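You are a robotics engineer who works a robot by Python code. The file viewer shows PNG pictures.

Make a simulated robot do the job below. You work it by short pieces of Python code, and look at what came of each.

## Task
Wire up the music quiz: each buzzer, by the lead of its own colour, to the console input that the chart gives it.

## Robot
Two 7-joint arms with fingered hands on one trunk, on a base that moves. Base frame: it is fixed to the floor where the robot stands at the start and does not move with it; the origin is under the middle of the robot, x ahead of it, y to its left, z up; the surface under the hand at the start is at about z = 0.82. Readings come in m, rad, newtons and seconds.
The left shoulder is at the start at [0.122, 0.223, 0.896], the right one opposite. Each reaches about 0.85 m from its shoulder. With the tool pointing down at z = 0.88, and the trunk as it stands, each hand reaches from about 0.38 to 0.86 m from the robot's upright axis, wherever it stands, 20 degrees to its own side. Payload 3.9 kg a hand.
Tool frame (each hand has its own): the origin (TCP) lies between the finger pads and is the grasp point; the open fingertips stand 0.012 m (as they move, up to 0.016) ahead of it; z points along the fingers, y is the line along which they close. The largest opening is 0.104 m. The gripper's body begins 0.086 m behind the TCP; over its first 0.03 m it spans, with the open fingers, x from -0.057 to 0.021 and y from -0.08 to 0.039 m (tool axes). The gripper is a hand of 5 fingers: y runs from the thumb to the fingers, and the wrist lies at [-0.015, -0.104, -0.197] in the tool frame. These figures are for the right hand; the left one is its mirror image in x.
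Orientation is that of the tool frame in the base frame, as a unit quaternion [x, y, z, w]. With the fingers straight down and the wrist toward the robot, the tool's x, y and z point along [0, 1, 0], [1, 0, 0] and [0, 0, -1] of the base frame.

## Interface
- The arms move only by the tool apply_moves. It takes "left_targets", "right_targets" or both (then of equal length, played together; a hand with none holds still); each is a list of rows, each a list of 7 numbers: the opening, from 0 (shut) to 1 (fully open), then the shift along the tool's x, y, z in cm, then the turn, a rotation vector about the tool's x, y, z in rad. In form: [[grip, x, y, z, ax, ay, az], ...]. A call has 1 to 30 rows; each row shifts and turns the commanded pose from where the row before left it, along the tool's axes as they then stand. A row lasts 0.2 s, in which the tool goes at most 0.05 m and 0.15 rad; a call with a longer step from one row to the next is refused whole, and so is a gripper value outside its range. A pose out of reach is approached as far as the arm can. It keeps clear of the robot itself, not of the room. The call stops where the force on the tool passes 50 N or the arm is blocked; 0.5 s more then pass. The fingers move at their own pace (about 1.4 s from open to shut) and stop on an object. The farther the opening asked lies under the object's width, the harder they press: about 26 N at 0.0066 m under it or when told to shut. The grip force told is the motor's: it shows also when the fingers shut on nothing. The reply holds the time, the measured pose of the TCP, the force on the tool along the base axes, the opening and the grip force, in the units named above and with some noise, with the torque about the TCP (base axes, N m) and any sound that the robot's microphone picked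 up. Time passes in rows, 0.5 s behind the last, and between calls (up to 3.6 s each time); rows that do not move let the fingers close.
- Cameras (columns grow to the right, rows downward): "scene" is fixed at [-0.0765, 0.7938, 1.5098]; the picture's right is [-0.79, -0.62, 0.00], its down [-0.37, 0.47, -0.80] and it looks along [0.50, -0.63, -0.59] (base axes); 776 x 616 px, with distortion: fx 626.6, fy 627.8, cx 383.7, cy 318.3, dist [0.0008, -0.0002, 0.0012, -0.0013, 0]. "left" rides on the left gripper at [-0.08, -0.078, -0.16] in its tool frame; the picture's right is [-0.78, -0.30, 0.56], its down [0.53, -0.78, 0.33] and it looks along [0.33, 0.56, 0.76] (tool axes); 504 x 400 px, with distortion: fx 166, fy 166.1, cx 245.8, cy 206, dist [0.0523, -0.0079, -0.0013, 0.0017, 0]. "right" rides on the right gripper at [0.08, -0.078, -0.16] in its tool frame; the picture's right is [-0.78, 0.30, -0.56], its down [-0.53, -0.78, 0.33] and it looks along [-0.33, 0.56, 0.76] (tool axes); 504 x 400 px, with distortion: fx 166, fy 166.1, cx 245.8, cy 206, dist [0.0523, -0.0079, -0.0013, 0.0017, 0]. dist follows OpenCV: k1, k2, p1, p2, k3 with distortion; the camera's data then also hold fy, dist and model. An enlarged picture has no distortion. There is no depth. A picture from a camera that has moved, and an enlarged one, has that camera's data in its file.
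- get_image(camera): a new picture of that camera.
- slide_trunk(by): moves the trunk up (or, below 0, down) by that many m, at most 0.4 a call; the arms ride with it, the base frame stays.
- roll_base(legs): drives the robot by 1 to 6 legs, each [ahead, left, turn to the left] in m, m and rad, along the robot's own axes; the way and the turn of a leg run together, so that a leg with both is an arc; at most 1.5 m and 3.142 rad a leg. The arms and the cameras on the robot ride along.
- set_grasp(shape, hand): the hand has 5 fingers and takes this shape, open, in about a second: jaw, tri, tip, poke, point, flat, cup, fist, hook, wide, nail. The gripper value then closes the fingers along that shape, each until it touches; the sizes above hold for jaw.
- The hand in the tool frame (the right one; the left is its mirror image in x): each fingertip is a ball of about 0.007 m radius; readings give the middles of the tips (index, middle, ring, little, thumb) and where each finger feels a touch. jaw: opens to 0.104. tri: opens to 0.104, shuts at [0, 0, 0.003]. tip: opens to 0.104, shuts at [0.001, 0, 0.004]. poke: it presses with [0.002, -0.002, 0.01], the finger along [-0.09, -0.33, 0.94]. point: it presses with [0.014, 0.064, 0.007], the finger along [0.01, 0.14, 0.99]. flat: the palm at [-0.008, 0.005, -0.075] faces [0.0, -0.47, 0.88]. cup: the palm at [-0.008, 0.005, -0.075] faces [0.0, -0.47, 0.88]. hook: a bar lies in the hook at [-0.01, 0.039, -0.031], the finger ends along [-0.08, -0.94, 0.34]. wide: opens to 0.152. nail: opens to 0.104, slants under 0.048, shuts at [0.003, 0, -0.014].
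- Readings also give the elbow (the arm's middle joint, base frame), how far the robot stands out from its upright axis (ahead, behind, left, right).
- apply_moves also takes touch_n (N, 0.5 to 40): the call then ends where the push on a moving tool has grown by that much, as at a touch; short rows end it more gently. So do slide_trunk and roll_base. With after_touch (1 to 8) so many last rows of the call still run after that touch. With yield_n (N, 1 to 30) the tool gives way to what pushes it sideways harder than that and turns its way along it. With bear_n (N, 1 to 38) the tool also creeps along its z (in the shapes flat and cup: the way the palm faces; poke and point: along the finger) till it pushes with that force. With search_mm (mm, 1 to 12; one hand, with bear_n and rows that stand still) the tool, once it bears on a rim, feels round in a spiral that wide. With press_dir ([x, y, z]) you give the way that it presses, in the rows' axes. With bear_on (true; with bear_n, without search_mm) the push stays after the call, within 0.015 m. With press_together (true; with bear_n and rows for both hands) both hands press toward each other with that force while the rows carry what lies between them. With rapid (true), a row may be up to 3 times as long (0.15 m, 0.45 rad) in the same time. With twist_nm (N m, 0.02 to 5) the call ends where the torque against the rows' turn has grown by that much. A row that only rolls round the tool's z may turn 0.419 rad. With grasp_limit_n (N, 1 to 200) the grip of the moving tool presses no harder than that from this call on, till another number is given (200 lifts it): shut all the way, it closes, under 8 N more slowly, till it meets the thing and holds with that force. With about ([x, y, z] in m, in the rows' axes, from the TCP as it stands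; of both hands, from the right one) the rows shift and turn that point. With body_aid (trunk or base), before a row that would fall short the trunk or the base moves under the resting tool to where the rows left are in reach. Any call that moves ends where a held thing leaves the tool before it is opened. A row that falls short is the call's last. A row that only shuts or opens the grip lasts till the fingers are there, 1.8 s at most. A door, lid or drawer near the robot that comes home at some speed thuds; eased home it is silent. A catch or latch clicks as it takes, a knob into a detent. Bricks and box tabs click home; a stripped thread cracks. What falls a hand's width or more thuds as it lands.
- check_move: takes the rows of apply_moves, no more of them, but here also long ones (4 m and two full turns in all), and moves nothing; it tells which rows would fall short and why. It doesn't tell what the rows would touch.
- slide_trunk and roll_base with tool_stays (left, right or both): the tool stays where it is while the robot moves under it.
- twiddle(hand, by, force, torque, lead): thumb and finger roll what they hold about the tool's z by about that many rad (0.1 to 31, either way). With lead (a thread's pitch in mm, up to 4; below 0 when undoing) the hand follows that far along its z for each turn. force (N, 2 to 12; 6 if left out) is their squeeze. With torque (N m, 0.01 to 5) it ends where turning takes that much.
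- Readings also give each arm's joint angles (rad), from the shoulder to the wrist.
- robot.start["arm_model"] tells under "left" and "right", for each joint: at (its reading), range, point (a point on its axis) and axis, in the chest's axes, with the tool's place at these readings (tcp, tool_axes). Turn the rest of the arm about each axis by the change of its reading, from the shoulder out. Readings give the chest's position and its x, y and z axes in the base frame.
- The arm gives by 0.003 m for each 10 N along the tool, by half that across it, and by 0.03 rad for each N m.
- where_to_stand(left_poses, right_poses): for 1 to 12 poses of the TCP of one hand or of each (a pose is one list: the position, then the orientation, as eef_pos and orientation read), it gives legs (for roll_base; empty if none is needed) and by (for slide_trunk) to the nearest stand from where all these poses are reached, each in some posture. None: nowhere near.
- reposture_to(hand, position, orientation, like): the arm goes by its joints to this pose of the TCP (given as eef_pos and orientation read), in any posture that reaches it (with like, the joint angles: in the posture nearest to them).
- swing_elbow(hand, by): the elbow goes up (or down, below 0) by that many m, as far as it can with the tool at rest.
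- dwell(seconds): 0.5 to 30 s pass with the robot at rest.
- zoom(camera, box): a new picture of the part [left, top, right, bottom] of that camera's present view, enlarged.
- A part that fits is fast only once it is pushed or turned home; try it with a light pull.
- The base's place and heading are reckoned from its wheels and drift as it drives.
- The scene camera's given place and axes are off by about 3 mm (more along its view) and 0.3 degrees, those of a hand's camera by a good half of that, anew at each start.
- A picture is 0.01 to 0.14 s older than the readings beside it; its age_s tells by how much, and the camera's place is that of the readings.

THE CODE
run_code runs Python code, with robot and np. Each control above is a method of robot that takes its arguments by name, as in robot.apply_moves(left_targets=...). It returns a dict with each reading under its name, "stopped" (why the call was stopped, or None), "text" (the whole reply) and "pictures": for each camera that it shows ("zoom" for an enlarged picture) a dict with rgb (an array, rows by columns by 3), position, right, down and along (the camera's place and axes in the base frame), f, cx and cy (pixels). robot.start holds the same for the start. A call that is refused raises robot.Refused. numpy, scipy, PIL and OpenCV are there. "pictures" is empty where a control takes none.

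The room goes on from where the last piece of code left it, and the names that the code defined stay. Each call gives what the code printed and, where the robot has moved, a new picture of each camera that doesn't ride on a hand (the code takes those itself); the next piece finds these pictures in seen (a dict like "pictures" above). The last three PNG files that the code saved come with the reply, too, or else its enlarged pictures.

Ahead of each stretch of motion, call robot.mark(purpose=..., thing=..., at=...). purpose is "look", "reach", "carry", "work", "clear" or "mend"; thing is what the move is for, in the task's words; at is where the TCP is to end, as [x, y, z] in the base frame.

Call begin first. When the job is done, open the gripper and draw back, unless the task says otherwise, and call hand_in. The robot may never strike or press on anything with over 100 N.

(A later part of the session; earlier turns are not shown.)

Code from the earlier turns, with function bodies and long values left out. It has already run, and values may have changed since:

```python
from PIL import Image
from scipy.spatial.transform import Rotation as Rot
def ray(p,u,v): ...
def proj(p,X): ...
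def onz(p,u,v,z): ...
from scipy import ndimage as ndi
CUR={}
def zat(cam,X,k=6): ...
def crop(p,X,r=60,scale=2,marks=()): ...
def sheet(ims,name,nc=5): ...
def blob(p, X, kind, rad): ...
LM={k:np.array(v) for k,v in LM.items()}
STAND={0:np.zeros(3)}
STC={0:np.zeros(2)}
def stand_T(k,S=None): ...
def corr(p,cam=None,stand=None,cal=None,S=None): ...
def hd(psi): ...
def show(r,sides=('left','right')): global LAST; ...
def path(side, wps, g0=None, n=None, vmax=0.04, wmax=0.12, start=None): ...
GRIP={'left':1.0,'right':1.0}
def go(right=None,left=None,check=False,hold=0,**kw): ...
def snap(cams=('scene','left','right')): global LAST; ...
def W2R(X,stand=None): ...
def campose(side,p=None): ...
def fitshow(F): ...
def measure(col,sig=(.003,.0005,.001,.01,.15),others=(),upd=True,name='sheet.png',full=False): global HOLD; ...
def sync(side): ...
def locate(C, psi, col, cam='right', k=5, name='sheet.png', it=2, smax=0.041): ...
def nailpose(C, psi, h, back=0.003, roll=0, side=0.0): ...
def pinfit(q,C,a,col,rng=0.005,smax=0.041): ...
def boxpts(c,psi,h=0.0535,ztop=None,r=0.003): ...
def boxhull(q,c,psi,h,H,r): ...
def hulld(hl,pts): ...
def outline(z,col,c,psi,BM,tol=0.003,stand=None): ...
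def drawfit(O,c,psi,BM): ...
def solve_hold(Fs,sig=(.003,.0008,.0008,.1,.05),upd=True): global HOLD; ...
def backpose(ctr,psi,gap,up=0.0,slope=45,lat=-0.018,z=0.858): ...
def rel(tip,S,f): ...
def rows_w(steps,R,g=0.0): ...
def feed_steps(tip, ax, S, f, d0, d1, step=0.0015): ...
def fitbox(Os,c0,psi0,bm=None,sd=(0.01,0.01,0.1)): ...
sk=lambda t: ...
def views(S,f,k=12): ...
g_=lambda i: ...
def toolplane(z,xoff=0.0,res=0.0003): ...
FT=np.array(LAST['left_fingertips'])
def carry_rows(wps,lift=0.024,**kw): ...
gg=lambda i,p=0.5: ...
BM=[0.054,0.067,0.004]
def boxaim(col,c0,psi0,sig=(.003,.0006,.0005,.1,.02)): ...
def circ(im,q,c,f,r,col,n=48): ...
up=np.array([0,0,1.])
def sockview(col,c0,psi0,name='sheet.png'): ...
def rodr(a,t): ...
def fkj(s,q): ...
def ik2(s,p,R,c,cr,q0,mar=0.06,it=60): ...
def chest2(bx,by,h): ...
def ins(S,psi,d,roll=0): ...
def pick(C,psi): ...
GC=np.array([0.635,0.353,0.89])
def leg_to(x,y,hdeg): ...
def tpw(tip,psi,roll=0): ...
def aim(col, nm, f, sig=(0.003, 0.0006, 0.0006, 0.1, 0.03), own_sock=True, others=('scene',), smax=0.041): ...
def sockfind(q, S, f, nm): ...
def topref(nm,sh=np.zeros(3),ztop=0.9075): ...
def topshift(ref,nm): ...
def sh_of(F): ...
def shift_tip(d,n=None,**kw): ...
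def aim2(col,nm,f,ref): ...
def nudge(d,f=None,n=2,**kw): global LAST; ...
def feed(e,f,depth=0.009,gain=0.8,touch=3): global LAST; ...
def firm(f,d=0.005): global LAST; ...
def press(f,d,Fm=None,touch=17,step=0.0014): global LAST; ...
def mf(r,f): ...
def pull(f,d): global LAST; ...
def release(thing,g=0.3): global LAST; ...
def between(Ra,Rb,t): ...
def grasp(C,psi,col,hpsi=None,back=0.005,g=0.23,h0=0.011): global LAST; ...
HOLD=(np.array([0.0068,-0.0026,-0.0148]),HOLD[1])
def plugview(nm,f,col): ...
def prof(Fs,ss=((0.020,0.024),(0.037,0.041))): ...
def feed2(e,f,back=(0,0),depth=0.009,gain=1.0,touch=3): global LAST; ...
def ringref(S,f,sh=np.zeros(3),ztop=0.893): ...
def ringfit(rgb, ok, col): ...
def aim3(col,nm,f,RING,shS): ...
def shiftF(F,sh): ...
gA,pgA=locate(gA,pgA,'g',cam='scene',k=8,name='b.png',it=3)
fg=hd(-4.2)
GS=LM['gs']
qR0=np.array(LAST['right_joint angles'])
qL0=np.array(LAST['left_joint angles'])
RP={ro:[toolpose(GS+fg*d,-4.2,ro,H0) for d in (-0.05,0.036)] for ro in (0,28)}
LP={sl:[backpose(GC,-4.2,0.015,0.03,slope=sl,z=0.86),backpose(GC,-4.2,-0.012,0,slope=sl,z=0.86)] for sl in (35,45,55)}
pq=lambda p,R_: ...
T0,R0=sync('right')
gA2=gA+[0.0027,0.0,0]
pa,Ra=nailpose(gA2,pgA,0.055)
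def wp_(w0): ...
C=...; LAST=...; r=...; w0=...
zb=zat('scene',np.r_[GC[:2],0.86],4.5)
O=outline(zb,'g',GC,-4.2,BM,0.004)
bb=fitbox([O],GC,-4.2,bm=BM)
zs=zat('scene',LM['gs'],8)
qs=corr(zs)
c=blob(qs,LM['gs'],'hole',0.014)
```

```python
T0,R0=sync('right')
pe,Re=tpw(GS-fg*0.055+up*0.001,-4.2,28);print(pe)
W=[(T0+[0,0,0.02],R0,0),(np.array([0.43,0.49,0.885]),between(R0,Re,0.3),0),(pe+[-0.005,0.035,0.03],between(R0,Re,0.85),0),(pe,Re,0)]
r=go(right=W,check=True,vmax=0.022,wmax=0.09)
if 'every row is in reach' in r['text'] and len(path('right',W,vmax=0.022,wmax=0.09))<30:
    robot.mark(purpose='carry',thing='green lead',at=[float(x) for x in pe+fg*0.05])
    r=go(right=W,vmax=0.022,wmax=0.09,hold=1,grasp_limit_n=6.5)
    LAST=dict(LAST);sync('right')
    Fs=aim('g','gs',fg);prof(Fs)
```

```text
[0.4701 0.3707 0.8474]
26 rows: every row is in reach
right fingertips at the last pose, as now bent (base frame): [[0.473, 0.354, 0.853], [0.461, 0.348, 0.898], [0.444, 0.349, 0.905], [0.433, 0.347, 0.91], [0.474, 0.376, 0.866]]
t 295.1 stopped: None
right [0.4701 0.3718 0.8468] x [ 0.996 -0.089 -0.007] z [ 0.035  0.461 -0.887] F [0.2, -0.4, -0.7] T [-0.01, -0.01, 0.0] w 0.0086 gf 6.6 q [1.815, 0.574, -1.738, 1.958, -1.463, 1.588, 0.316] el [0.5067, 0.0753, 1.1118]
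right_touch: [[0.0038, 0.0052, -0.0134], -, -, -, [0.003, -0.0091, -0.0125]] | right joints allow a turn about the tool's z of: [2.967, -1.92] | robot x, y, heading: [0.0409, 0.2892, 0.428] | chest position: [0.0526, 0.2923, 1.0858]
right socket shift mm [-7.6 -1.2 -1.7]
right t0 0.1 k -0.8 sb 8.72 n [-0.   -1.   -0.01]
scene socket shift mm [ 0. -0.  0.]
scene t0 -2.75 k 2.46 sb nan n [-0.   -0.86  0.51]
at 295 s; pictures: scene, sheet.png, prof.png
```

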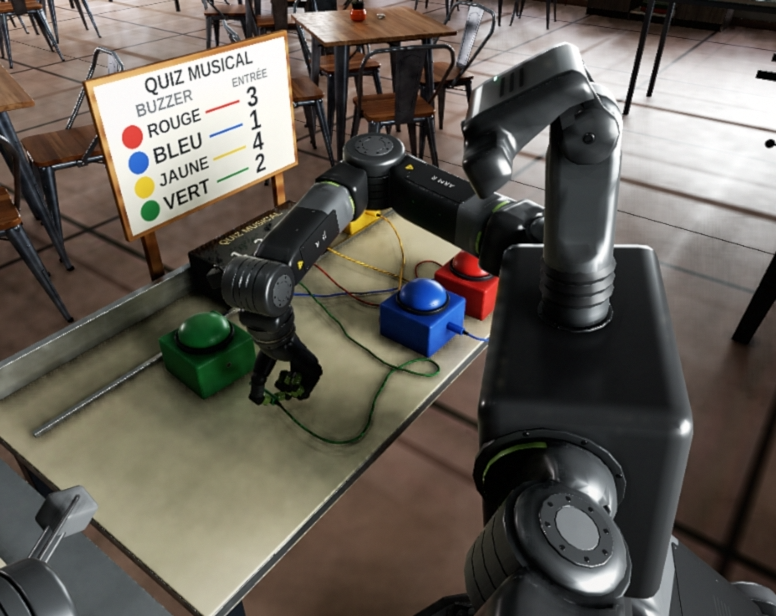

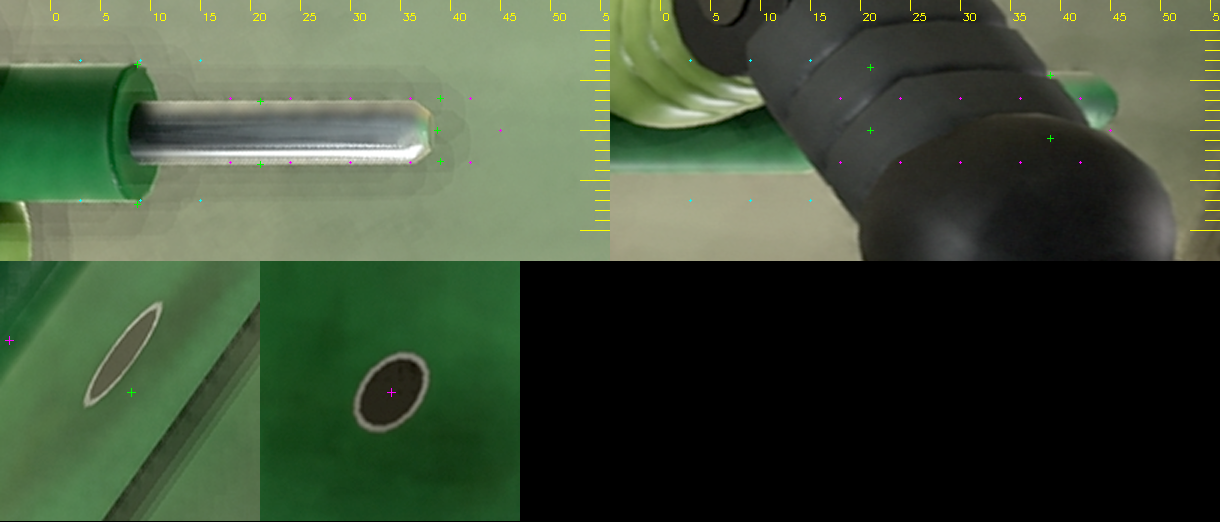

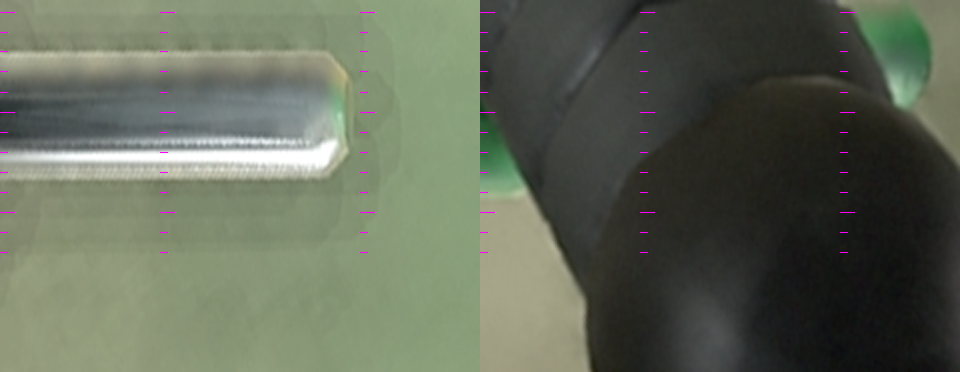

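```python
def greyhole(q,S,rad=0.016):
    u,v=proj(q,S);dep=np.linalg.norm(S-q['position']);r=int(rad*q['f']/dep)+2;u0,v0=max(int(u)-r,0),max(int(v)-r,0)
    x=ndi.gaussian_filter(q['rgb'][v0:int(v)+r,u0:int(u)+r].astype(float),(0.7,0.7,0));g=(x[...,1]-x[...,0])/(x[...,1]+10)
    m=ndi.binary_fill_holes(g<(np.median(g)+0.0)/2);lab,n=ndi.label(m);best=None
    for k in range(1,n+1):
        ys,xs=np.nonzero(lab==k)
        if len(xs)<15 or xs.min()==0 or ys.min()==0 or xs.max()==m.shape[1]-1 or ys.max()==m.shape[0]-1: continue
        c=np.array([xs.mean()+u0,ys.mean()+v0]);d=np.hypot(*(c-[u,v]))
        if best is None or d<best[0]: best=(d,c)
    return None if best is None else best[1]
def ownbox():
    snap(('right',));zs=zat('right',W2R(GS),6);qs=corr(zs);c=greyhole(qs,GS);o_,d_=ray(qs,*c);sh=(GS-o_)-d_*((GS-o_)@d_)
    zb=zat('right',W2R(np.r_[GC[:2],0.88]-fg*0.02),1.6);O=outline(zb,'g',GC,-4.2,BM,0.006);bb=fitbox([O],GC,-4.2,bm=BM)
    print('socket shift',(rel(sh,np.zeros(3),fg)*1e3).round(1),'box',bb,len(O['pts']))
    sheet([gg(crop(qs,GS,65,3,[(proj(qs,GS),(0,255,0)),(c,(255,0,255))]),0.8),drawfit(O,bb[0],bb[1],BM)],'a.png',2);return sh,bb
sh1,bb1=ownbox()
leg=leg_to(0.13,0.30,-8);print(leg)
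T,R=sync('right');robot.mark(purpose='carry',thing='green lead',at=[float(x) for x in T])
r=show(robot.roll_base(legs=[leg],tool_stays='right'),('right','left'));LAST=dict(LAST)
print(r['stands out'] if 'stands out' in r else '')
sh2,bb2=ownbox()
```

```text
socket shift [-1.7  2.  -0.3] box (array([0.6372, 0.3508, 0.89  ]), np.float64(-5.4405199139133735), np.float64(0.1287112689526668)) 241
[0.09094324771167854, -0.002143307104136552, -0.5676263401595464]
t 300.1 stopped: None
right [0.4707 0.3717 0.847 ] x [ 0.996 -0.088 -0.011] z [ 0.031  0.465 -0.885] F [0.3, -0.5, -0.3] T [0.01, 0.01, -0.03] w 0.0087 gf 6.6 q [1.791, -0.075, -1.672, 1.777, -1.459, 1.599, 0.22] el [0.4767, 0.0687, 1.1074]
left [0.6129 0.6522 1.0008] x [0.003 1.    0.001] z [-0.03   0.001 -1.   ] F [-0.5, 0.6, 0.6] T [-0.02, -0.03, -0.01] w 0.0001 gf 0.1 q [2.002, 1.536, -1.449, 2.063, 1.4, -1.45, 0.653] el [0.2847, 0.8315, 1.0943]
right_touch: [[0.0023, 0.0051, -0.0145], -, -, -, [0.0037, -0.0094, -0.0145]] | robot x, y, heading: [0.1345, 0.2972, -0.134] | chest position: [0.144, 0.2995, 1.0844]
[0.54, 0.414, 0.618, 0.279]
socket shift [-4.4 -1.1 -0.8] box (array([0.64  , 0.3538, 0.89  ]), np.float64(-4.977314688198756), np.float64(0.21162675178084644)) 236
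at 300 s; pictures: scene, a.png
```

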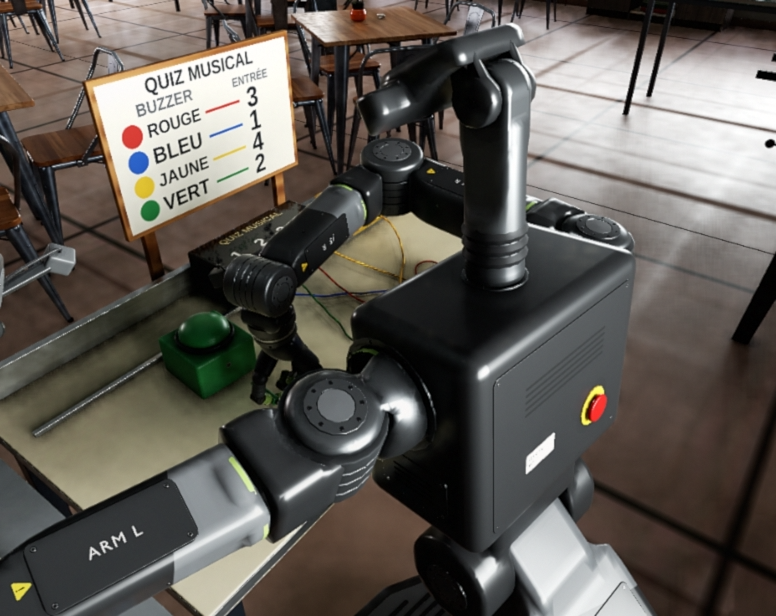

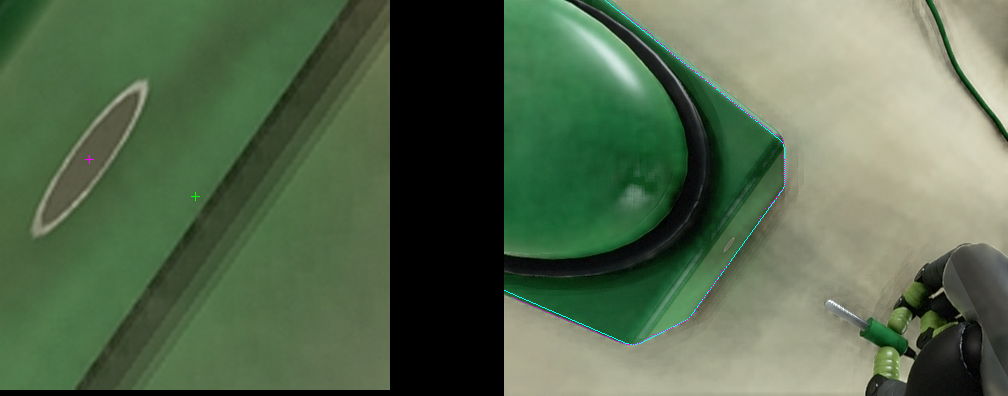

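```python
lg=np.cross(up,fg);d=np.array(STAND[1][:2])+(fg*-0.0045+lg*-0.0011)[:2]
if isinstance(STAND,dict): STAND[2]=np.array([d[0],d[1],np.radians(0.7)]);STC[2]=np.array(GS[:2])
else: STAND=list(STAND)+[np.array([d[0],d[1],np.radians(0.7)])];STC=list(STC)+[np.array(GS[:2])]
NOWSTAND=2
sh2,bb2=ownbox()
TL,RL=sync('left');Rw,tw=stand_T(2)
def wl(p,R_): return W2R(p),Rw.T@R_
pB,RB=wl(*backpose(GC,-4.2,0.0005,0,slope=35,z=0.86));pP,RP_=wl(*backpose(GC,-4.2,0.015,0.03,slope=35,z=0.86))
print(TL,pB,pP,np.degrees(Rot.from_matrix(RL.T@RB).magnitude()))
CL=np.array([-0.08,-0.078,-0.16]);AX=np.array([[-0.78,-0.30,0.56],[0.53,-0.78,0.33],[0.33,0.56,0.76]])
for t in (0.3,0.45,0.6,0.75):
    R_=between(RL,RB,t)
    for cam in ([0.50,0.60,1.08],[0.52,0.58,1.12]):
        p=np.array(cam)-R_@CL;v=AX@R_.T@(GS-fg*0.02-cam);tips=p+FT@R_.T
        print(t,cam,'uv',(166*v[:2]/v[2]+[246,206]).round(),'tcp',p.round(3),'mid tip',tips[1].round(3),'thumb',tips[4].round(3),'little',tips[3].round(3),'wrist',(p+R_@[0.015,-0.104,-0.197]).round(3))
```

```text
socket shift [-0.1  0.  -0. ] box (array([0.6355, 0.3537, 0.89  ]), np.float64(-4.331065762795712), np.float64(0.21393459492669342)) 230
[0.6129 0.6543 1.0005] [0.6395 0.4009 0.9197] [0.6555 0.4176 0.9497] 83.6836544576278
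0.3 [0.5, 0.6, 1.08] uv [399.  92.] tcp [0.526 0.627 0.888] mid tip [0.633 0.618 0.87 ] thumb [0.59  0.584 0.925] little [0.616 0.67  0.882] wrist [0.502 0.704 1.097]
0.3 [0.52, 0.58, 1.12] uv [382. 130.] tcp [0.546 0.607 0.928] mid tip [0.653 0.598 0.91 ] thumb [0.61  0.564 0.965] little [0.636 0.65  0.922] wrist [0.522 0.684 1.137]
0.45 [0.5, 0.6, 1.08] uv [342.  93.] tcp [0.497 0.602 0.885] mid tip [0.598 0.581 0.852] thumb [0.562 0.558 0.916] little [0.588 0.635 0.86 ] wrist [0.513 0.704 1.083]
0.45 [0.52, 0.58, 1.12] uv [329. 127.] tcp [0.517 0.582 0.925] mid tip [0.618 0.561 0.892] thumb [0.582 0.538 0.956] little [0.608 0.615 0.9  ] wrist [0.533 0.684 1.123]
0.6 [0.5, 0.6, 1.08] uv [295.  91.] tcp [0.465 0.58  0.889] mid tip [0.557 0.545 0.844] thumb [0.531 0.533 0.916] little [0.553 0.601 0.847] wrist [0.522 0.702 1.067]
0.6 [0.52, 0.58, 1.12] uv [286. 123.] tcp [0.485 0.56  0.929] mid tip [0.577 0.525 0.884] thumb [0.551 0.513 0.956] little [0.573 0.581 0.887] wrist [0.542 0.682 1.107]
0.75 [0.5, 0.6, 1.08] uv [254.  84.] tcp [0.433 0.562 0.901] mid tip [0.514 0.513 0.847] thumb [0.499 0.512 0.923] little [0.515 0.569 0.843] wrist [0.527 0.697 1.051]
0.75 [0.52, 0.58, 1.12] uv [246. 116.] tcp [0.453 0.542 0.941] mid tip [0.534 0.493 0.887] thumb [0.519 0.492 0.963] little [0.535 0.549 0.883] wrist [0.547 0.677 1.091]
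at 300 s; pictures: a.png
```

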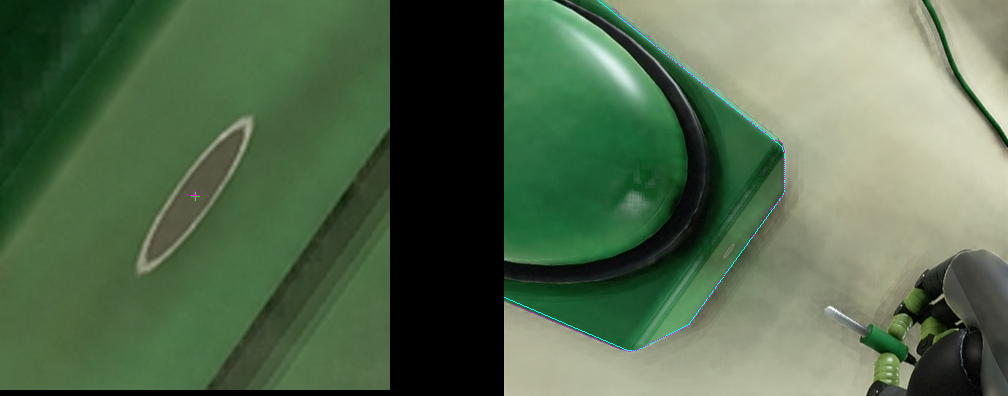

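```python
HOLD=(np.array([HOLD[0][0],HOLD[0][1],-0.0139]),HOLD[1])
Fs=measure('g',sig=(.003,.002,.0003,.06,.01));prof(Fs)
rgb,ok,q=ringref(GS,fg);RING,im=ringfit(rgb,ok,'g');print(RING);Image.fromarray(gg(im,0.7)).save('a.png')
R_=between(RL,RB,0.22);pL=np.array([0.53,0.59,1.10])-R_@CL;v=AX@R_.T@(GS-fg*0.02-[0.53,0.59,1.10]);print(pL,(166*v[:2]/v[2]+[246,206]).round(),(pL+FT@R_.T).round(3))
RLk=R_
sync('right');sync('left');p,Rn=tpw(GS-fg*0.006+up*0.001,-4.2,28);print(p,GRIP)
r=go(right=[(p,Rn,0)],left=[(pL,RLk,1.0)],vmax=0.018,wmax=0.07,check=True)
```

```text
right t0 -0.15 k -0.29 sb 15.0 n(tool) [ 0.01  0.89 -0.45]
hold [ 0.0082 -0.0021 -0.0139] [ 0.9998 -0.0213  0.0006] tip(tool) [ 0.0532 -0.003  -0.0139] tip(world) [0.5231 0.3608 0.8603] axis [ 0.9984 -0.0567 -0.0003]
[-0.626  -5.2179 44.51  ]
[0.5707 0.6305 0.9135] [442. 120.] [[0.669 0.608 0.916]
 [0.678 0.628 0.904]
 [0.675 0.651 0.906]
 [0.658 0.678 0.918]
 [0.633 0.589 0.952]]
[0.5236 0.368  0.8487] {'left': 1.0, 'right': 0.0}
8 rows: every row is in reach
left fingertips at the last pose, as now bent (base frame): [[0.667, 0.606, 0.916], [0.677, 0.626, 0.904], [0.673, 0.649, 0.907], [0.657, 0.677, 0.92], [0.632, 0.588, 0.953]]
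right fingertips at the last pose, as now bent (base frame): [[0.526, 0.353, 0.856], [0.513, 0.344, 0.901], [0.496, 0.344, 0.908], [0.484, 0.345, 0.913], [0.527, 0.374, 0.868]]
at 300 s; pictures: scene, sheet.png, prof.png, a.png
```

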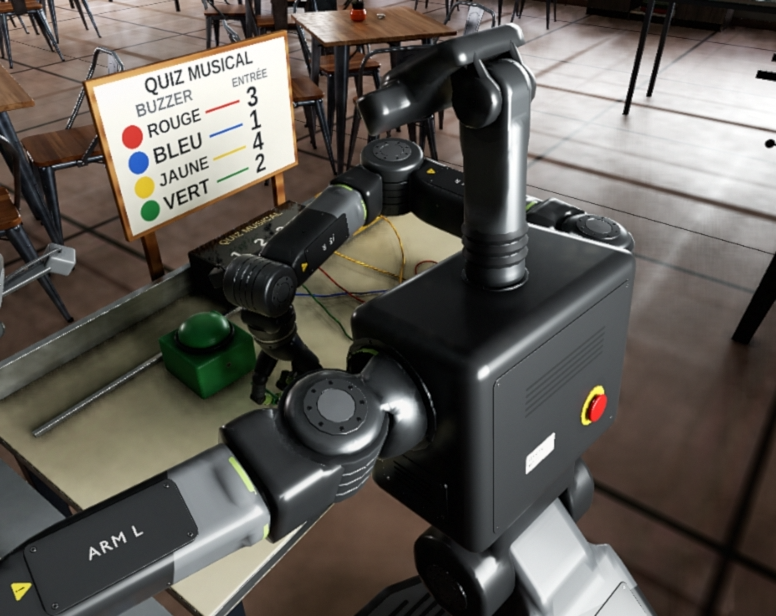

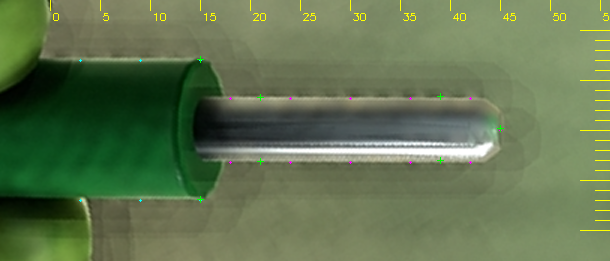

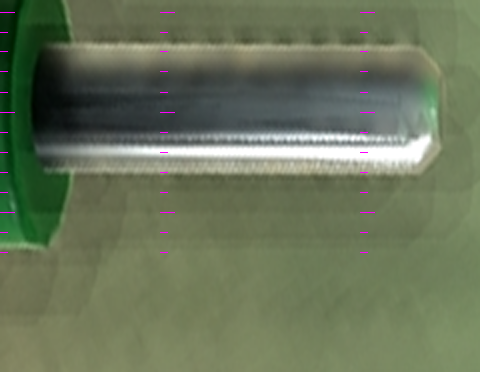

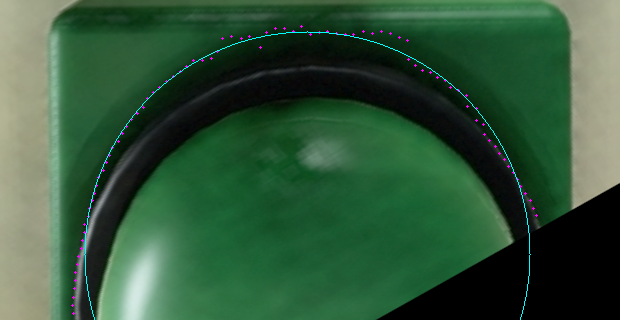

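```python
def sides(S,f):
    rgb,ok,q=ringref(S,f,ztop=0.885);x=ndi.gaussian_filter(rgb.astype(float),(1,0.7,0));g=(x[...,1]-x[...,0])/(x[...,1]+10)
    E=[]
    for r0 in (60,100,140):
        row=g[r0:r0+40].mean(0);d=np.gradient(row);i=20+d[20:90].argmax();j=530+d[530:600].argmin()
        ci=(np.arange(i-4,i+5)*d[i-4:i+5]).sum()/d[i-4:i+5].sum();cj=(np.arange(j-4,j+5)*d[j-4:j+5]).sum()/d[j-4:j+5].sum();E.append([((ci+cj)/2-310)*0.2,(cj-ci)*0.2])
    E=np.array(E);print('box middle (mm, left+) and width',E.round(2).tolist());return E.mean(0),rgb
SD0,_=sides(GS,fg)
robot.mark(purpose='carry',thing='green lead',at=[float(x) for x in p])
r=go(right=[(p,Rn,0)],left=[(pL,RLk,1.0)],vmax=0.018,wmax=0.07,hold=1);LAST=dict(LAST);sync('left');sync('right');snap()
SD1,rgb=sides(GS,fg)
zl=zat('left',W2R(GS-fg*0.012),6);T,R=campose('right')
sheet([gg(zl['rgb'],0.6),gg(zat('right',T+R@[0.035,0,-0.015],4)['rgb'],0.6),gg(zat('scene',GS-fg*0.02,8)['rgb'],0.6),gg(rgb,0.6)],'a.png',2)
```

```text
box middle (mm, left+) and width [[-0.17, 110.68], [-0.12, 110.7], [1.17, 108.21]]
t 302.2 stopped: None
right [0.5236 0.3687 0.8481] x [ 0.994 -0.107 -0.01 ] z [ 0.041  0.47  -0.882] F [-0.5, 0.8, 0.4] T [-0.02, 0.0, 0.0] w 0.0075 gf 6.5 q [1.74, -0.061, -1.632, 1.611, -1.515, 1.656, 0.068] el [0.4786, 0.0638, 1.086]
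left [0.5688 0.6283 0.9124] x [ 0.112  0.975 -0.189] z [-0.27  -0.153 -0.951] F [0.1, 0.4, -0.3] T [0.06, 0.01, 0.01] w 0.0001 gf 0.0 q [1.841, 1.611, -1.552, 2.058, 1.618, -1.279, 0.513] el [0.2633, 0.8377, 1.0838]
right_touch: [[0.0041, 0.0051, -0.0125], -, -, -, [0.0025, -0.0083, -0.0153]] | left joints allow a turn about the tool's z of: [3.142, -2.618] | right joints allow a turn about the tool's z of: [3.142, -4.712] | robot x, y, heading: [0.1345, 0.2972, -0.134] | chest position: [0.1438, 0.2994, 1.0844]
box middle (mm, left+) and width [[-0.32, 109.07], [-0.37, 109.27], [1.01, 106.78]]
at 302 s; pictures: scene, a.png
```

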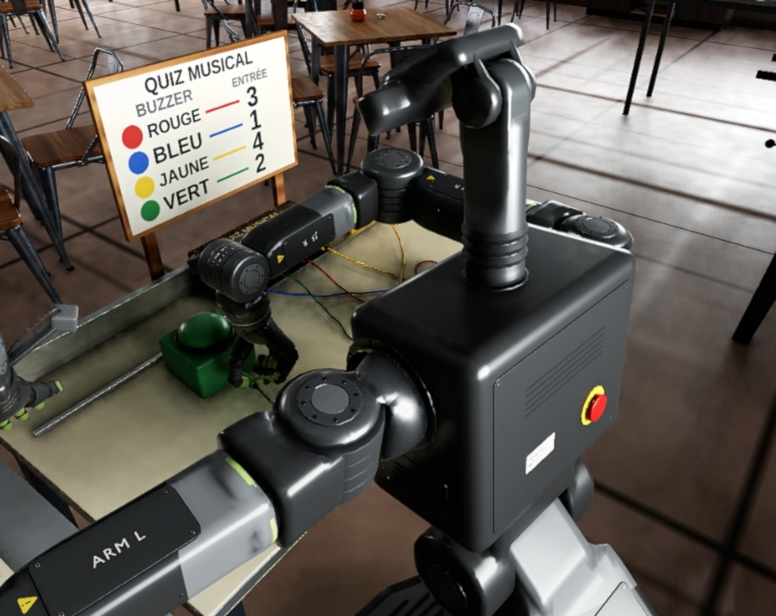

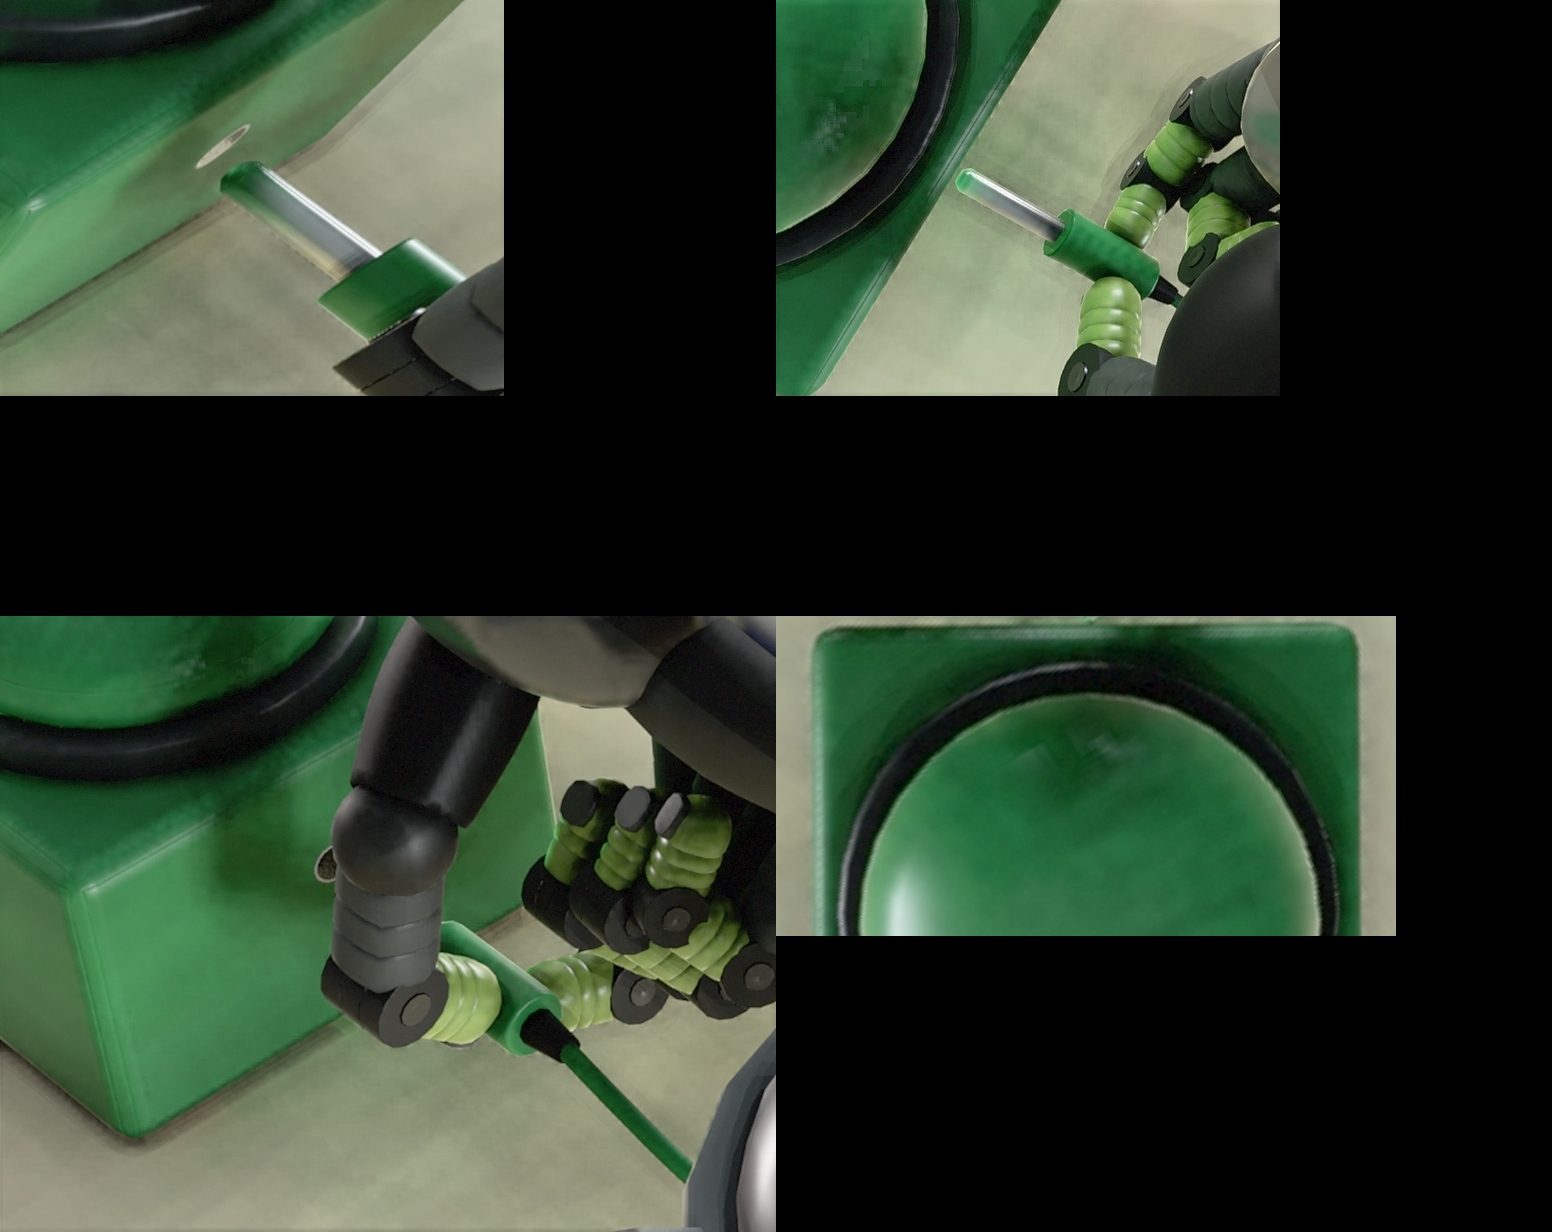

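```python
def aimL():
    snap();T,R=campose('right');Rw,tw=stand_T(NOWSTAND);T=Rw@T+tw;R=Rw@R;C=T+R@HOLD[0];a=R@HOLD[1];Fs=[]
    z=zat('right',W2R(C+a*0.022),5);q=corr(z);q['position']=q['position']+lg*0.0002
    F=pinfit(q,C,a,'g');F['sd']=0.00025;F['z']=z;Fs.append(F)
    z=zat('left',W2R(GS-fg*0.012),7);q=corr(z);c=greyhole(q,GS,0.012);o_,d_=ray(q,*c);sh=(GS-o_)-d_*((GS-o_)@d_);q['position']=q['position']+sh;print('left shift',rel(sh,np.zeros(3),fg)*1e3)
    F=pinfit(q,C,a,'g');F['sd']=0.0003;F['z']=z;Fs.append(F)
    for F in Fs: F['im']=gg(F['im'],0.7);print('t0',round(F['t0']*1e3,2),'k',round(np.degrees(F['k']),2),'sb',round(F['sb']*1e3,2),'n',rel(F['n'],np.zeros(3),fg).round(2))
    sheet([fitshow(F) for F in Fs]+[gg(crop(q,GS,65,2,[(c,(255,0,255))]),0.8)],'sheet.png',2);prof(Fs);return Fs
Fs=aimL()
```

```text
left shift [1.5788 0.115  0.3725]
t0 -0.5 k -1.32 sb 15.07 n [-0.   -1.   -0.02]
t0 -0.2 k -0.46 sb nan n [-0.   -0.72  0.69]
at 302 s; pictures: sheet.png, prof.png
```

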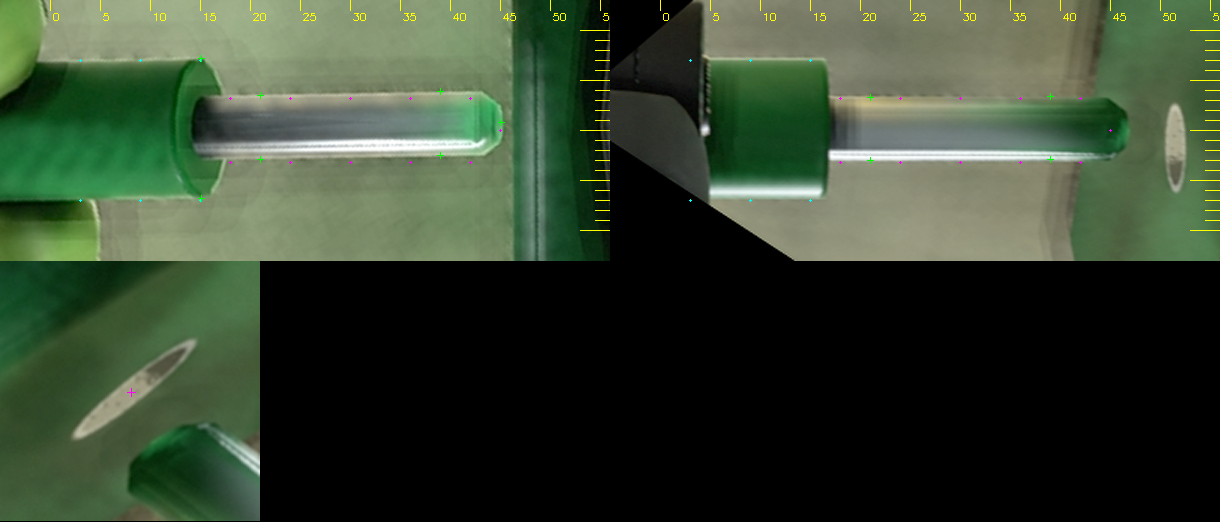

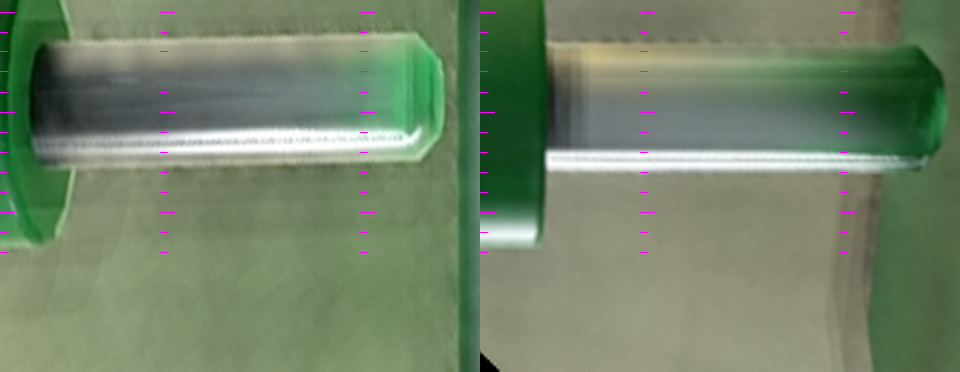

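```python
Fs[0].update(t0=-0.00055,k=-0.013);Fs[1].update(t0=-0.00022,k=0.003)
tip,ax=solve_hold(Fs,sig=(.003,.003,.003,.06,.05));e=rel(tip,GS,fg)*1e3;print(e)
```

```text
hold [ 0.0083 -0.0021 -0.0136] [ 0.9992 -0.0392 -0.0077] tip(tool) [ 0.0532 -0.0039 -0.014 ] tip(world) [0.575  0.3584 0.8594] yaw,elev [-3.6  0.9]
[-6.0745  1.0056 -1.4138]
at 302 s; pictures: none, as the robot has not moved
```

```python
robot.mark(purpose='work',thing='green lead',at=[float(x) for x in sync('right')[0]+fg*0.035])
e[0]=-5.2
r=feed2(e,fg,gain=1.0,depth=0.008,touch=2.2)
snap();zl=zat('left',W2R(GS-fg*0.012),6);T,R=campose('right')
sheet([gg(zl['rgb'],0.6),gg(zat('right',T+R@[0.035,0,-0.015],4)['rgb'],0.6)],'a.png',2)
```

```text
t 305.4 stopped: None
right [0.5373 0.367  0.8489] x [ 0.994 -0.107 -0.01 ] z [ 0.041  0.47  -0.882] F [-0.7, -0.4, 0.1] T [0.0, 0.04, -0.01] w 0.008 gf 6.5 q [1.742, -0.059, -1.632, 1.569, -1.515, 1.66, 0.021] el [0.4772, 0.0655, 1.09]
right_touch: [[0.0032, 0.0051, -0.0132], -, -, -, [0.0019, -0.0084, -0.0127]] | right joints allow a turn about the tool's z of: [3.142, -4.712] | robot x, y, heading: [0.1345, 0.2972, -0.134] | chest position: [0.1438, 0.2994, 1.0844]
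moved [14.7 -1.4  2.9]
at 305 s; pictures: scene, a.png
```

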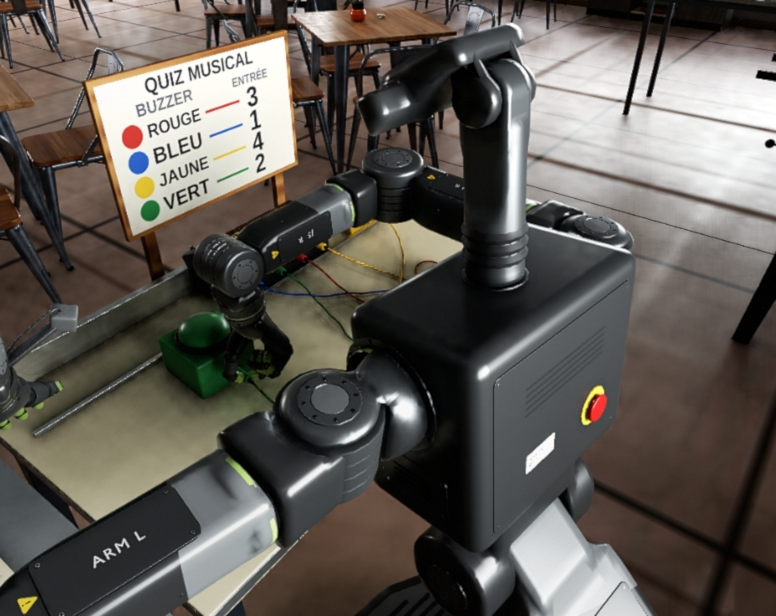

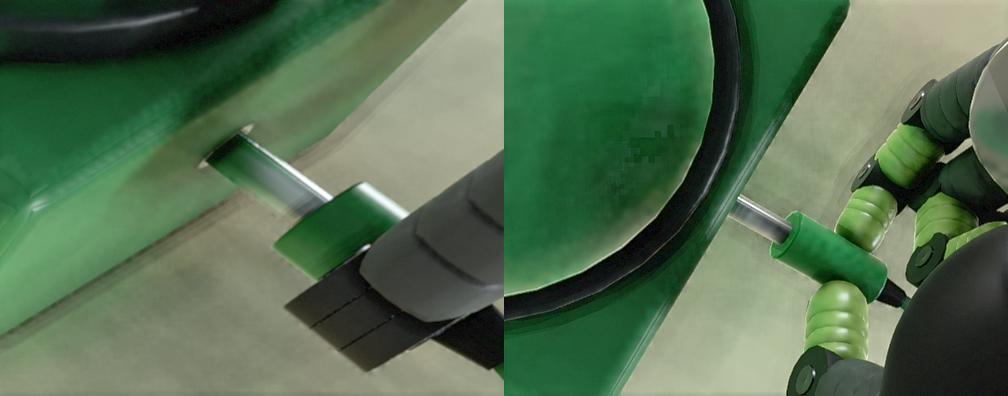

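```python
TL,RL=sync('left')
Rm=between(RL,RP_,0.7);pm=W2R(np.array([0.722,0.475,0.918]))-Rm@FT[1]
WL=[(pm,Rm,1.0),(pP,RP_,1.0)]
rows=path('left',WL,vmax=0.03,wmax=0.1);p_,R_=TL.copy(),RL.copy()
for rw in rows:
    p_=p_+R_@np.array(rw[1:4])/100;R_=R_@Rot.from_rotvec(rw[4:]).as_matrix();tt=p_+FT@R_.T;print(tt[[0,1,3,4]].round(3).tolist())
r=go(left=WL,vmax=0.03,wmax=0.1,check=True)
```

```text
[[0.671, 0.606, 0.918], [0.681, 0.626, 0.905], [0.661, 0.676, 0.919], [0.636, 0.588, 0.955]]
[[0.68, 0.6, 0.925], [0.689, 0.62, 0.91], [0.672, 0.671, 0.923], [0.646, 0.585, 0.964]]
[[0.69, 0.59, 0.932], [0.699, 0.608, 0.916], [0.684, 0.661, 0.927], [0.658, 0.577, 0.974]]
[[0.699, 0.577, 0.937], [0.707, 0.594, 0.92], [0.695, 0.648, 0.929], [0.669, 0.568, 0.981]]
[[0.706, 0.562, 0.941], [0.714, 0.577, 0.922], [0.704, 0.632, 0.93], [0.679, 0.556, 0.987]]
[[0.712, 0.544, 0.943], [0.719, 0.559, 0.923], [0.712, 0.614, 0.928], [0.688, 0.542, 0.992]]
[[0.717, 0.526, 0.944], [0.723, 0.539, 0.923], [0.718, 0.594, 0.926], [0.696, 0.526, 0.994]]
[[0.72, 0.505, 0.944], [0.725, 0.517, 0.922], [0.723, 0.573, 0.923], [0.702, 0.509, 0.995]]
[[0.721, 0.484, 0.943], [0.726, 0.495, 0.92], [0.725, 0.551, 0.918], [0.707, 0.491, 0.995]]
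[[0.721, 0.463, 0.941], [0.724, 0.472, 0.918], [0.726, 0.528, 0.913], [0.711, 0.473, 0.994]]
[[0.721, 0.438, 0.938], [0.723, 0.447, 0.914], [0.726, 0.502, 0.906], [0.714, 0.451, 0.99]]
[[0.719, 0.409, 0.932], [0.72, 0.416, 0.907], [0.724, 0.47, 0.897], [0.716, 0.424, 0.984]]
[[0.717, 0.376, 0.924], [0.717, 0.382, 0.899], [0.722, 0.436, 0.886], [0.718, 0.394, 0.975]]
[[0.715, 0.351, 0.918], [0.713, 0.356, 0.892], [0.719, 0.409, 0.877], [0.718, 0.37, 0.968]]
[[0.714, 0.342, 0.915], [0.712, 0.347, 0.89], [0.718, 0.4, 0.874], [0.718, 0.362, 0.965]]
15 rows: every row is in reach
left fingertips at the last pose, as now bent (base frame): [[0.711, 0.342, 0.915], [0.711, 0.346, 0.89], [0.714, 0.365, 0.878], [0.718, 0.399, 0.874], [0.717, 0.361, 0.965]]
at 305 s; pictures: scene
```

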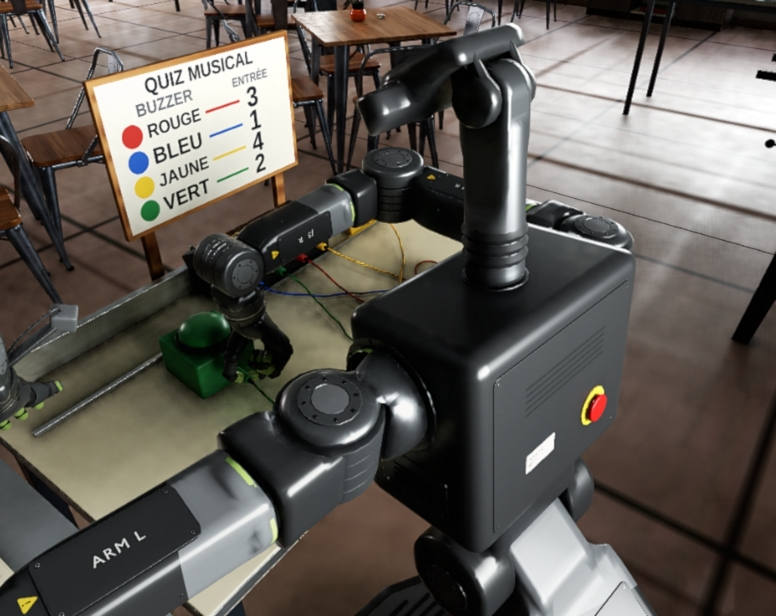

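```python
robot.mark(purpose='reach',thing='green buzzer',at=[float(x) for x in pB])
r=go(left=WL,vmax=0.03,wmax=0.1,hold=1);LAST=dict(LAST);TL,RL=sync('left');snap()
print(TL-pP, r['right_wrist_force'])
zl=zat('left',W2R(np.r_[GC[:2],0.88]+fg*0.04),2.5);O=outline(zl,'g',GC,-4.2,BM,0.008);print(len(O['pts']));bbL=fitbox([O],GC,-4.2,bm=BM);print(bbL)
sheet([drawfit(O,bbL[0],bbL[1],BM),gg(zat('right',W2R(np.r_[GC[:2],0.88]+fg*0.0),1.2)['rgb'],0.7)],'a.png',2)
```

```text
t 308.7 stopped: None
left [0.6554 0.4179 0.9496] x [ 0.048  0.574 -0.817] z [-0.933 -0.267 -0.242] F [0.2, -0.5, -0.5] T [-0.01, 0.0, 0.02] w 0.0001 gf 0.0 q [1.595, 0.611, -1.485, 0.836, 2.498, -1.81, 0.127] el [0.5107, 0.6452, 1.0544]
right_touch: [[0.0029, 0.0047, -0.0137], -, -, -, [0.0037, -0.0079, -0.0141]] | left joints allow a turn about the tool's z of: [0.698, -1.047] | robot x, y, heading: [0.1345, 0.2972, -0.134] | chest position: [0.145, 0.2992, 1.0867]
[ 0.0022 -0.0009 -0.0003] [0.5, -0.8, 0.5]
95
(array([0.6358, 0.3537, 0.89  ]), np.float64(-3.7959620434192787), np.float64(0.21071666224384683))
at 309 s; pictures: scene, a.png
```

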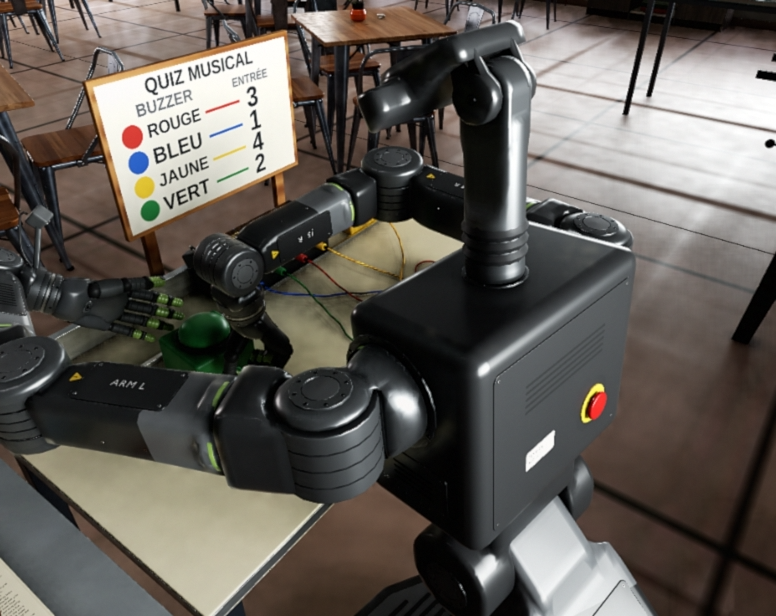

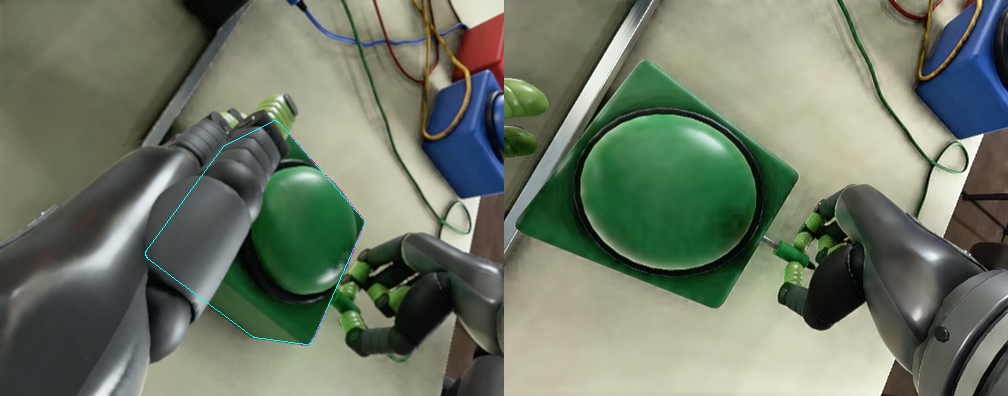

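```python
GC2=np.array([0.6358,0.3537,0.89]);pB,RB=wl(*backpose(GC2,-4.2,0.0005,0,slope=35,z=0.86));pM,_=wl(*backpose(GC2,-4.2,0.007,0.004,slope=35,z=0.86))
sync('left');r=go(left=[(pM,RB,1.0),(pB,RB,1.0)],vmax=0.006,touch_n=2,hold=2);LAST=dict(LAST);TL,RL=sync('left');print((TL-pB)*1e3)
print(r['text'][:1200])
```

```text
t 311.1 stopped: None
left [0.6395 0.4021 0.9194] x [ 0.05   0.572 -0.819] z [-0.931 -0.269 -0.245] F [-0.1, -0.5, 0.4] T [-0.02, -0.05, 0.04] w 0.0001 gf 0.1 q [1.567, 0.656, -1.531, 0.976, 2.519, -1.691, 0.131] el [0.5029, 0.6596, 1.0444]
left_mean force: [0.8, 0.05, 0.76] | left_touch: [-, [0.0103, 0.1039, -0.0146], -, -, -] | right_mean force: [0.2, -0.26, -0.2] | right_touch: [[0.0032, 0.005, -0.013], -, -, -, [0.0027, -0.0082, -0.0142]] | left joints allow a turn about the tool's z of: [0.873, -1.396] | robot x, y, heading: [0.1345, 0.2972, -0.134] | chest position: [0.1448, 0.2984, 1.0827]
[-1.0583  0.9424  0.7993]
time: 311.1
left_eef_pos: [0.6395, 0.4021, 0.9194]
left_orientation: [0.719, 0.324, -0.608, -0.087]
left_wrist_force: [-0.1, -0.5, 0.4]
left_mean force: [0.8, 0.05, 0.76]
left_ft_torque: [-0.02, -0.05, 0.04]
left_gripper_width: 0.0001
left_grasp_force: 0.1
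left_shape: flat
left_fingertips: [[-0.0123, 0.0966, -0.0249], [0.0096, 0.1071, -0.0195], [0.0312, 0.0977, -0.0245], [0.0551, 0.0749, -0.0362], [-0.0414, 0.057, -0.0471]]
left_touch: [-, [0.0103, 0.1039, -0.0146], -, -, -]
left_joint angles: [1.567, 0.656, -1.531, 0.976, 2.519, -1.691, 0.131]
left_elbow: [0.5029, 0.6596, 1.0444]
right_eef_pos: [0.5374, 0.367, 0.8489]
right_orientation: [0.969, -0.052, 0.008, -0.243]
right_wrist_force: [-0.7, -0.1, 0.0]
right_mean force: [0.2, -0.26, -0.2]
right_ft_torque: [-0.01, 0.02, -0.02]
right_gripper_width: 0.008
right_grasp_force: 6.2
right_shape: nail
right_fingertips: [[0.0047, 0.0096, -0.0145], [-0.0078, -0.0007, -0.0588], [-0.0256, -0.0035, -0.0654], [-0.037, -0.0058, -0.0698], [0.0016, -0.0136, -0.0147]]
right_touch: [[0.0032, 0.005, -0.013], -, -, -, [0.0027, -0.0082, -0.0142]]
right_joint angles: [1.745, -0.061, -1.63, 1.573, -1.515, 1.662, 0.028]
right_elbow: [0.478, 0.0655, 1.0926
at 311 s; pictures: scene
```

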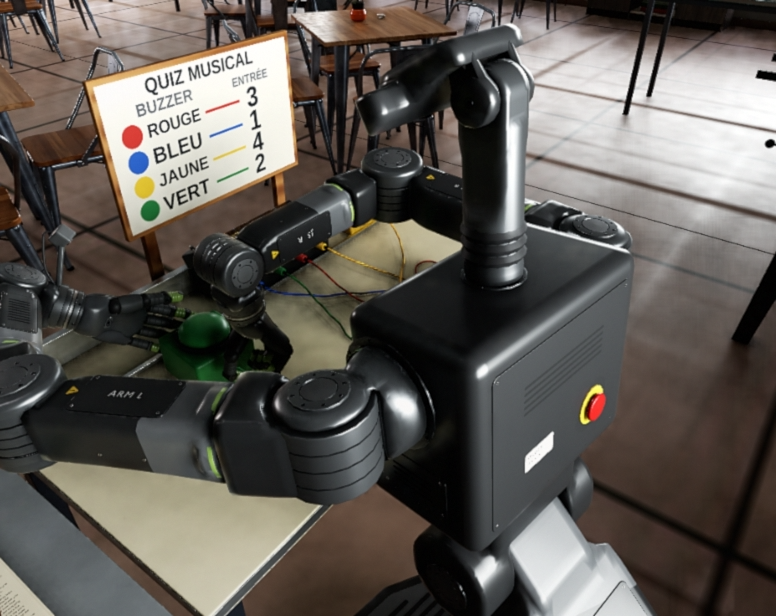

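```python
T,R=sync('right');robot.mark(purpose='work',thing='green lead',at=[float(x) for x in T+fg*0.022])
Fm=firm(fg)
snap();zl=zat('left',W2R(GS-fg*0.012),5);T,R=campose('right')
sheet([gg(zl['rgb'],0.6),gg(zat('right',T+R@[0.035,0,-0.015],4)['rgb'],0.6)],'a.png',2)
```

```text
t 312.9 stopped: None
right [0.5415 0.3652 0.8484] x [ 0.994 -0.105 -0.01 ] z [ 0.041  0.47  -0.882] F [-4.5, 0.8, -0.3] T [-0.01, -0.05, -0.08] w 0.0066 gf 24.2 q [1.744, -0.063, -1.632, 1.559, -1.517, 1.662, 0.016] el [0.478, 0.0655, 1.0926]
left_mean force: [1.16, -0.55, -0.06] | left_touch: [-, [0.0108, 0.1042, -0.0137], -, -, -] | right_mean force: [-3.75, -0.27, -0.09] | right_touch: [[0.003, 0.0061, -0.0127], -, -, -, [0.0019, -0.008, -0.0147]] | right joints allow a turn about the tool's z of: [3.142, -4.712] | robot x, y, heading: [0.1344, 0.2972, -0.134] | chest position: [0.1444, 0.2994, 1.0827]
moved [ 1.2  0.5 -1.1] force (in,left,up) [-3.7 -0.5 -0.1]
at 313 s; pictures: scene, a.png
```

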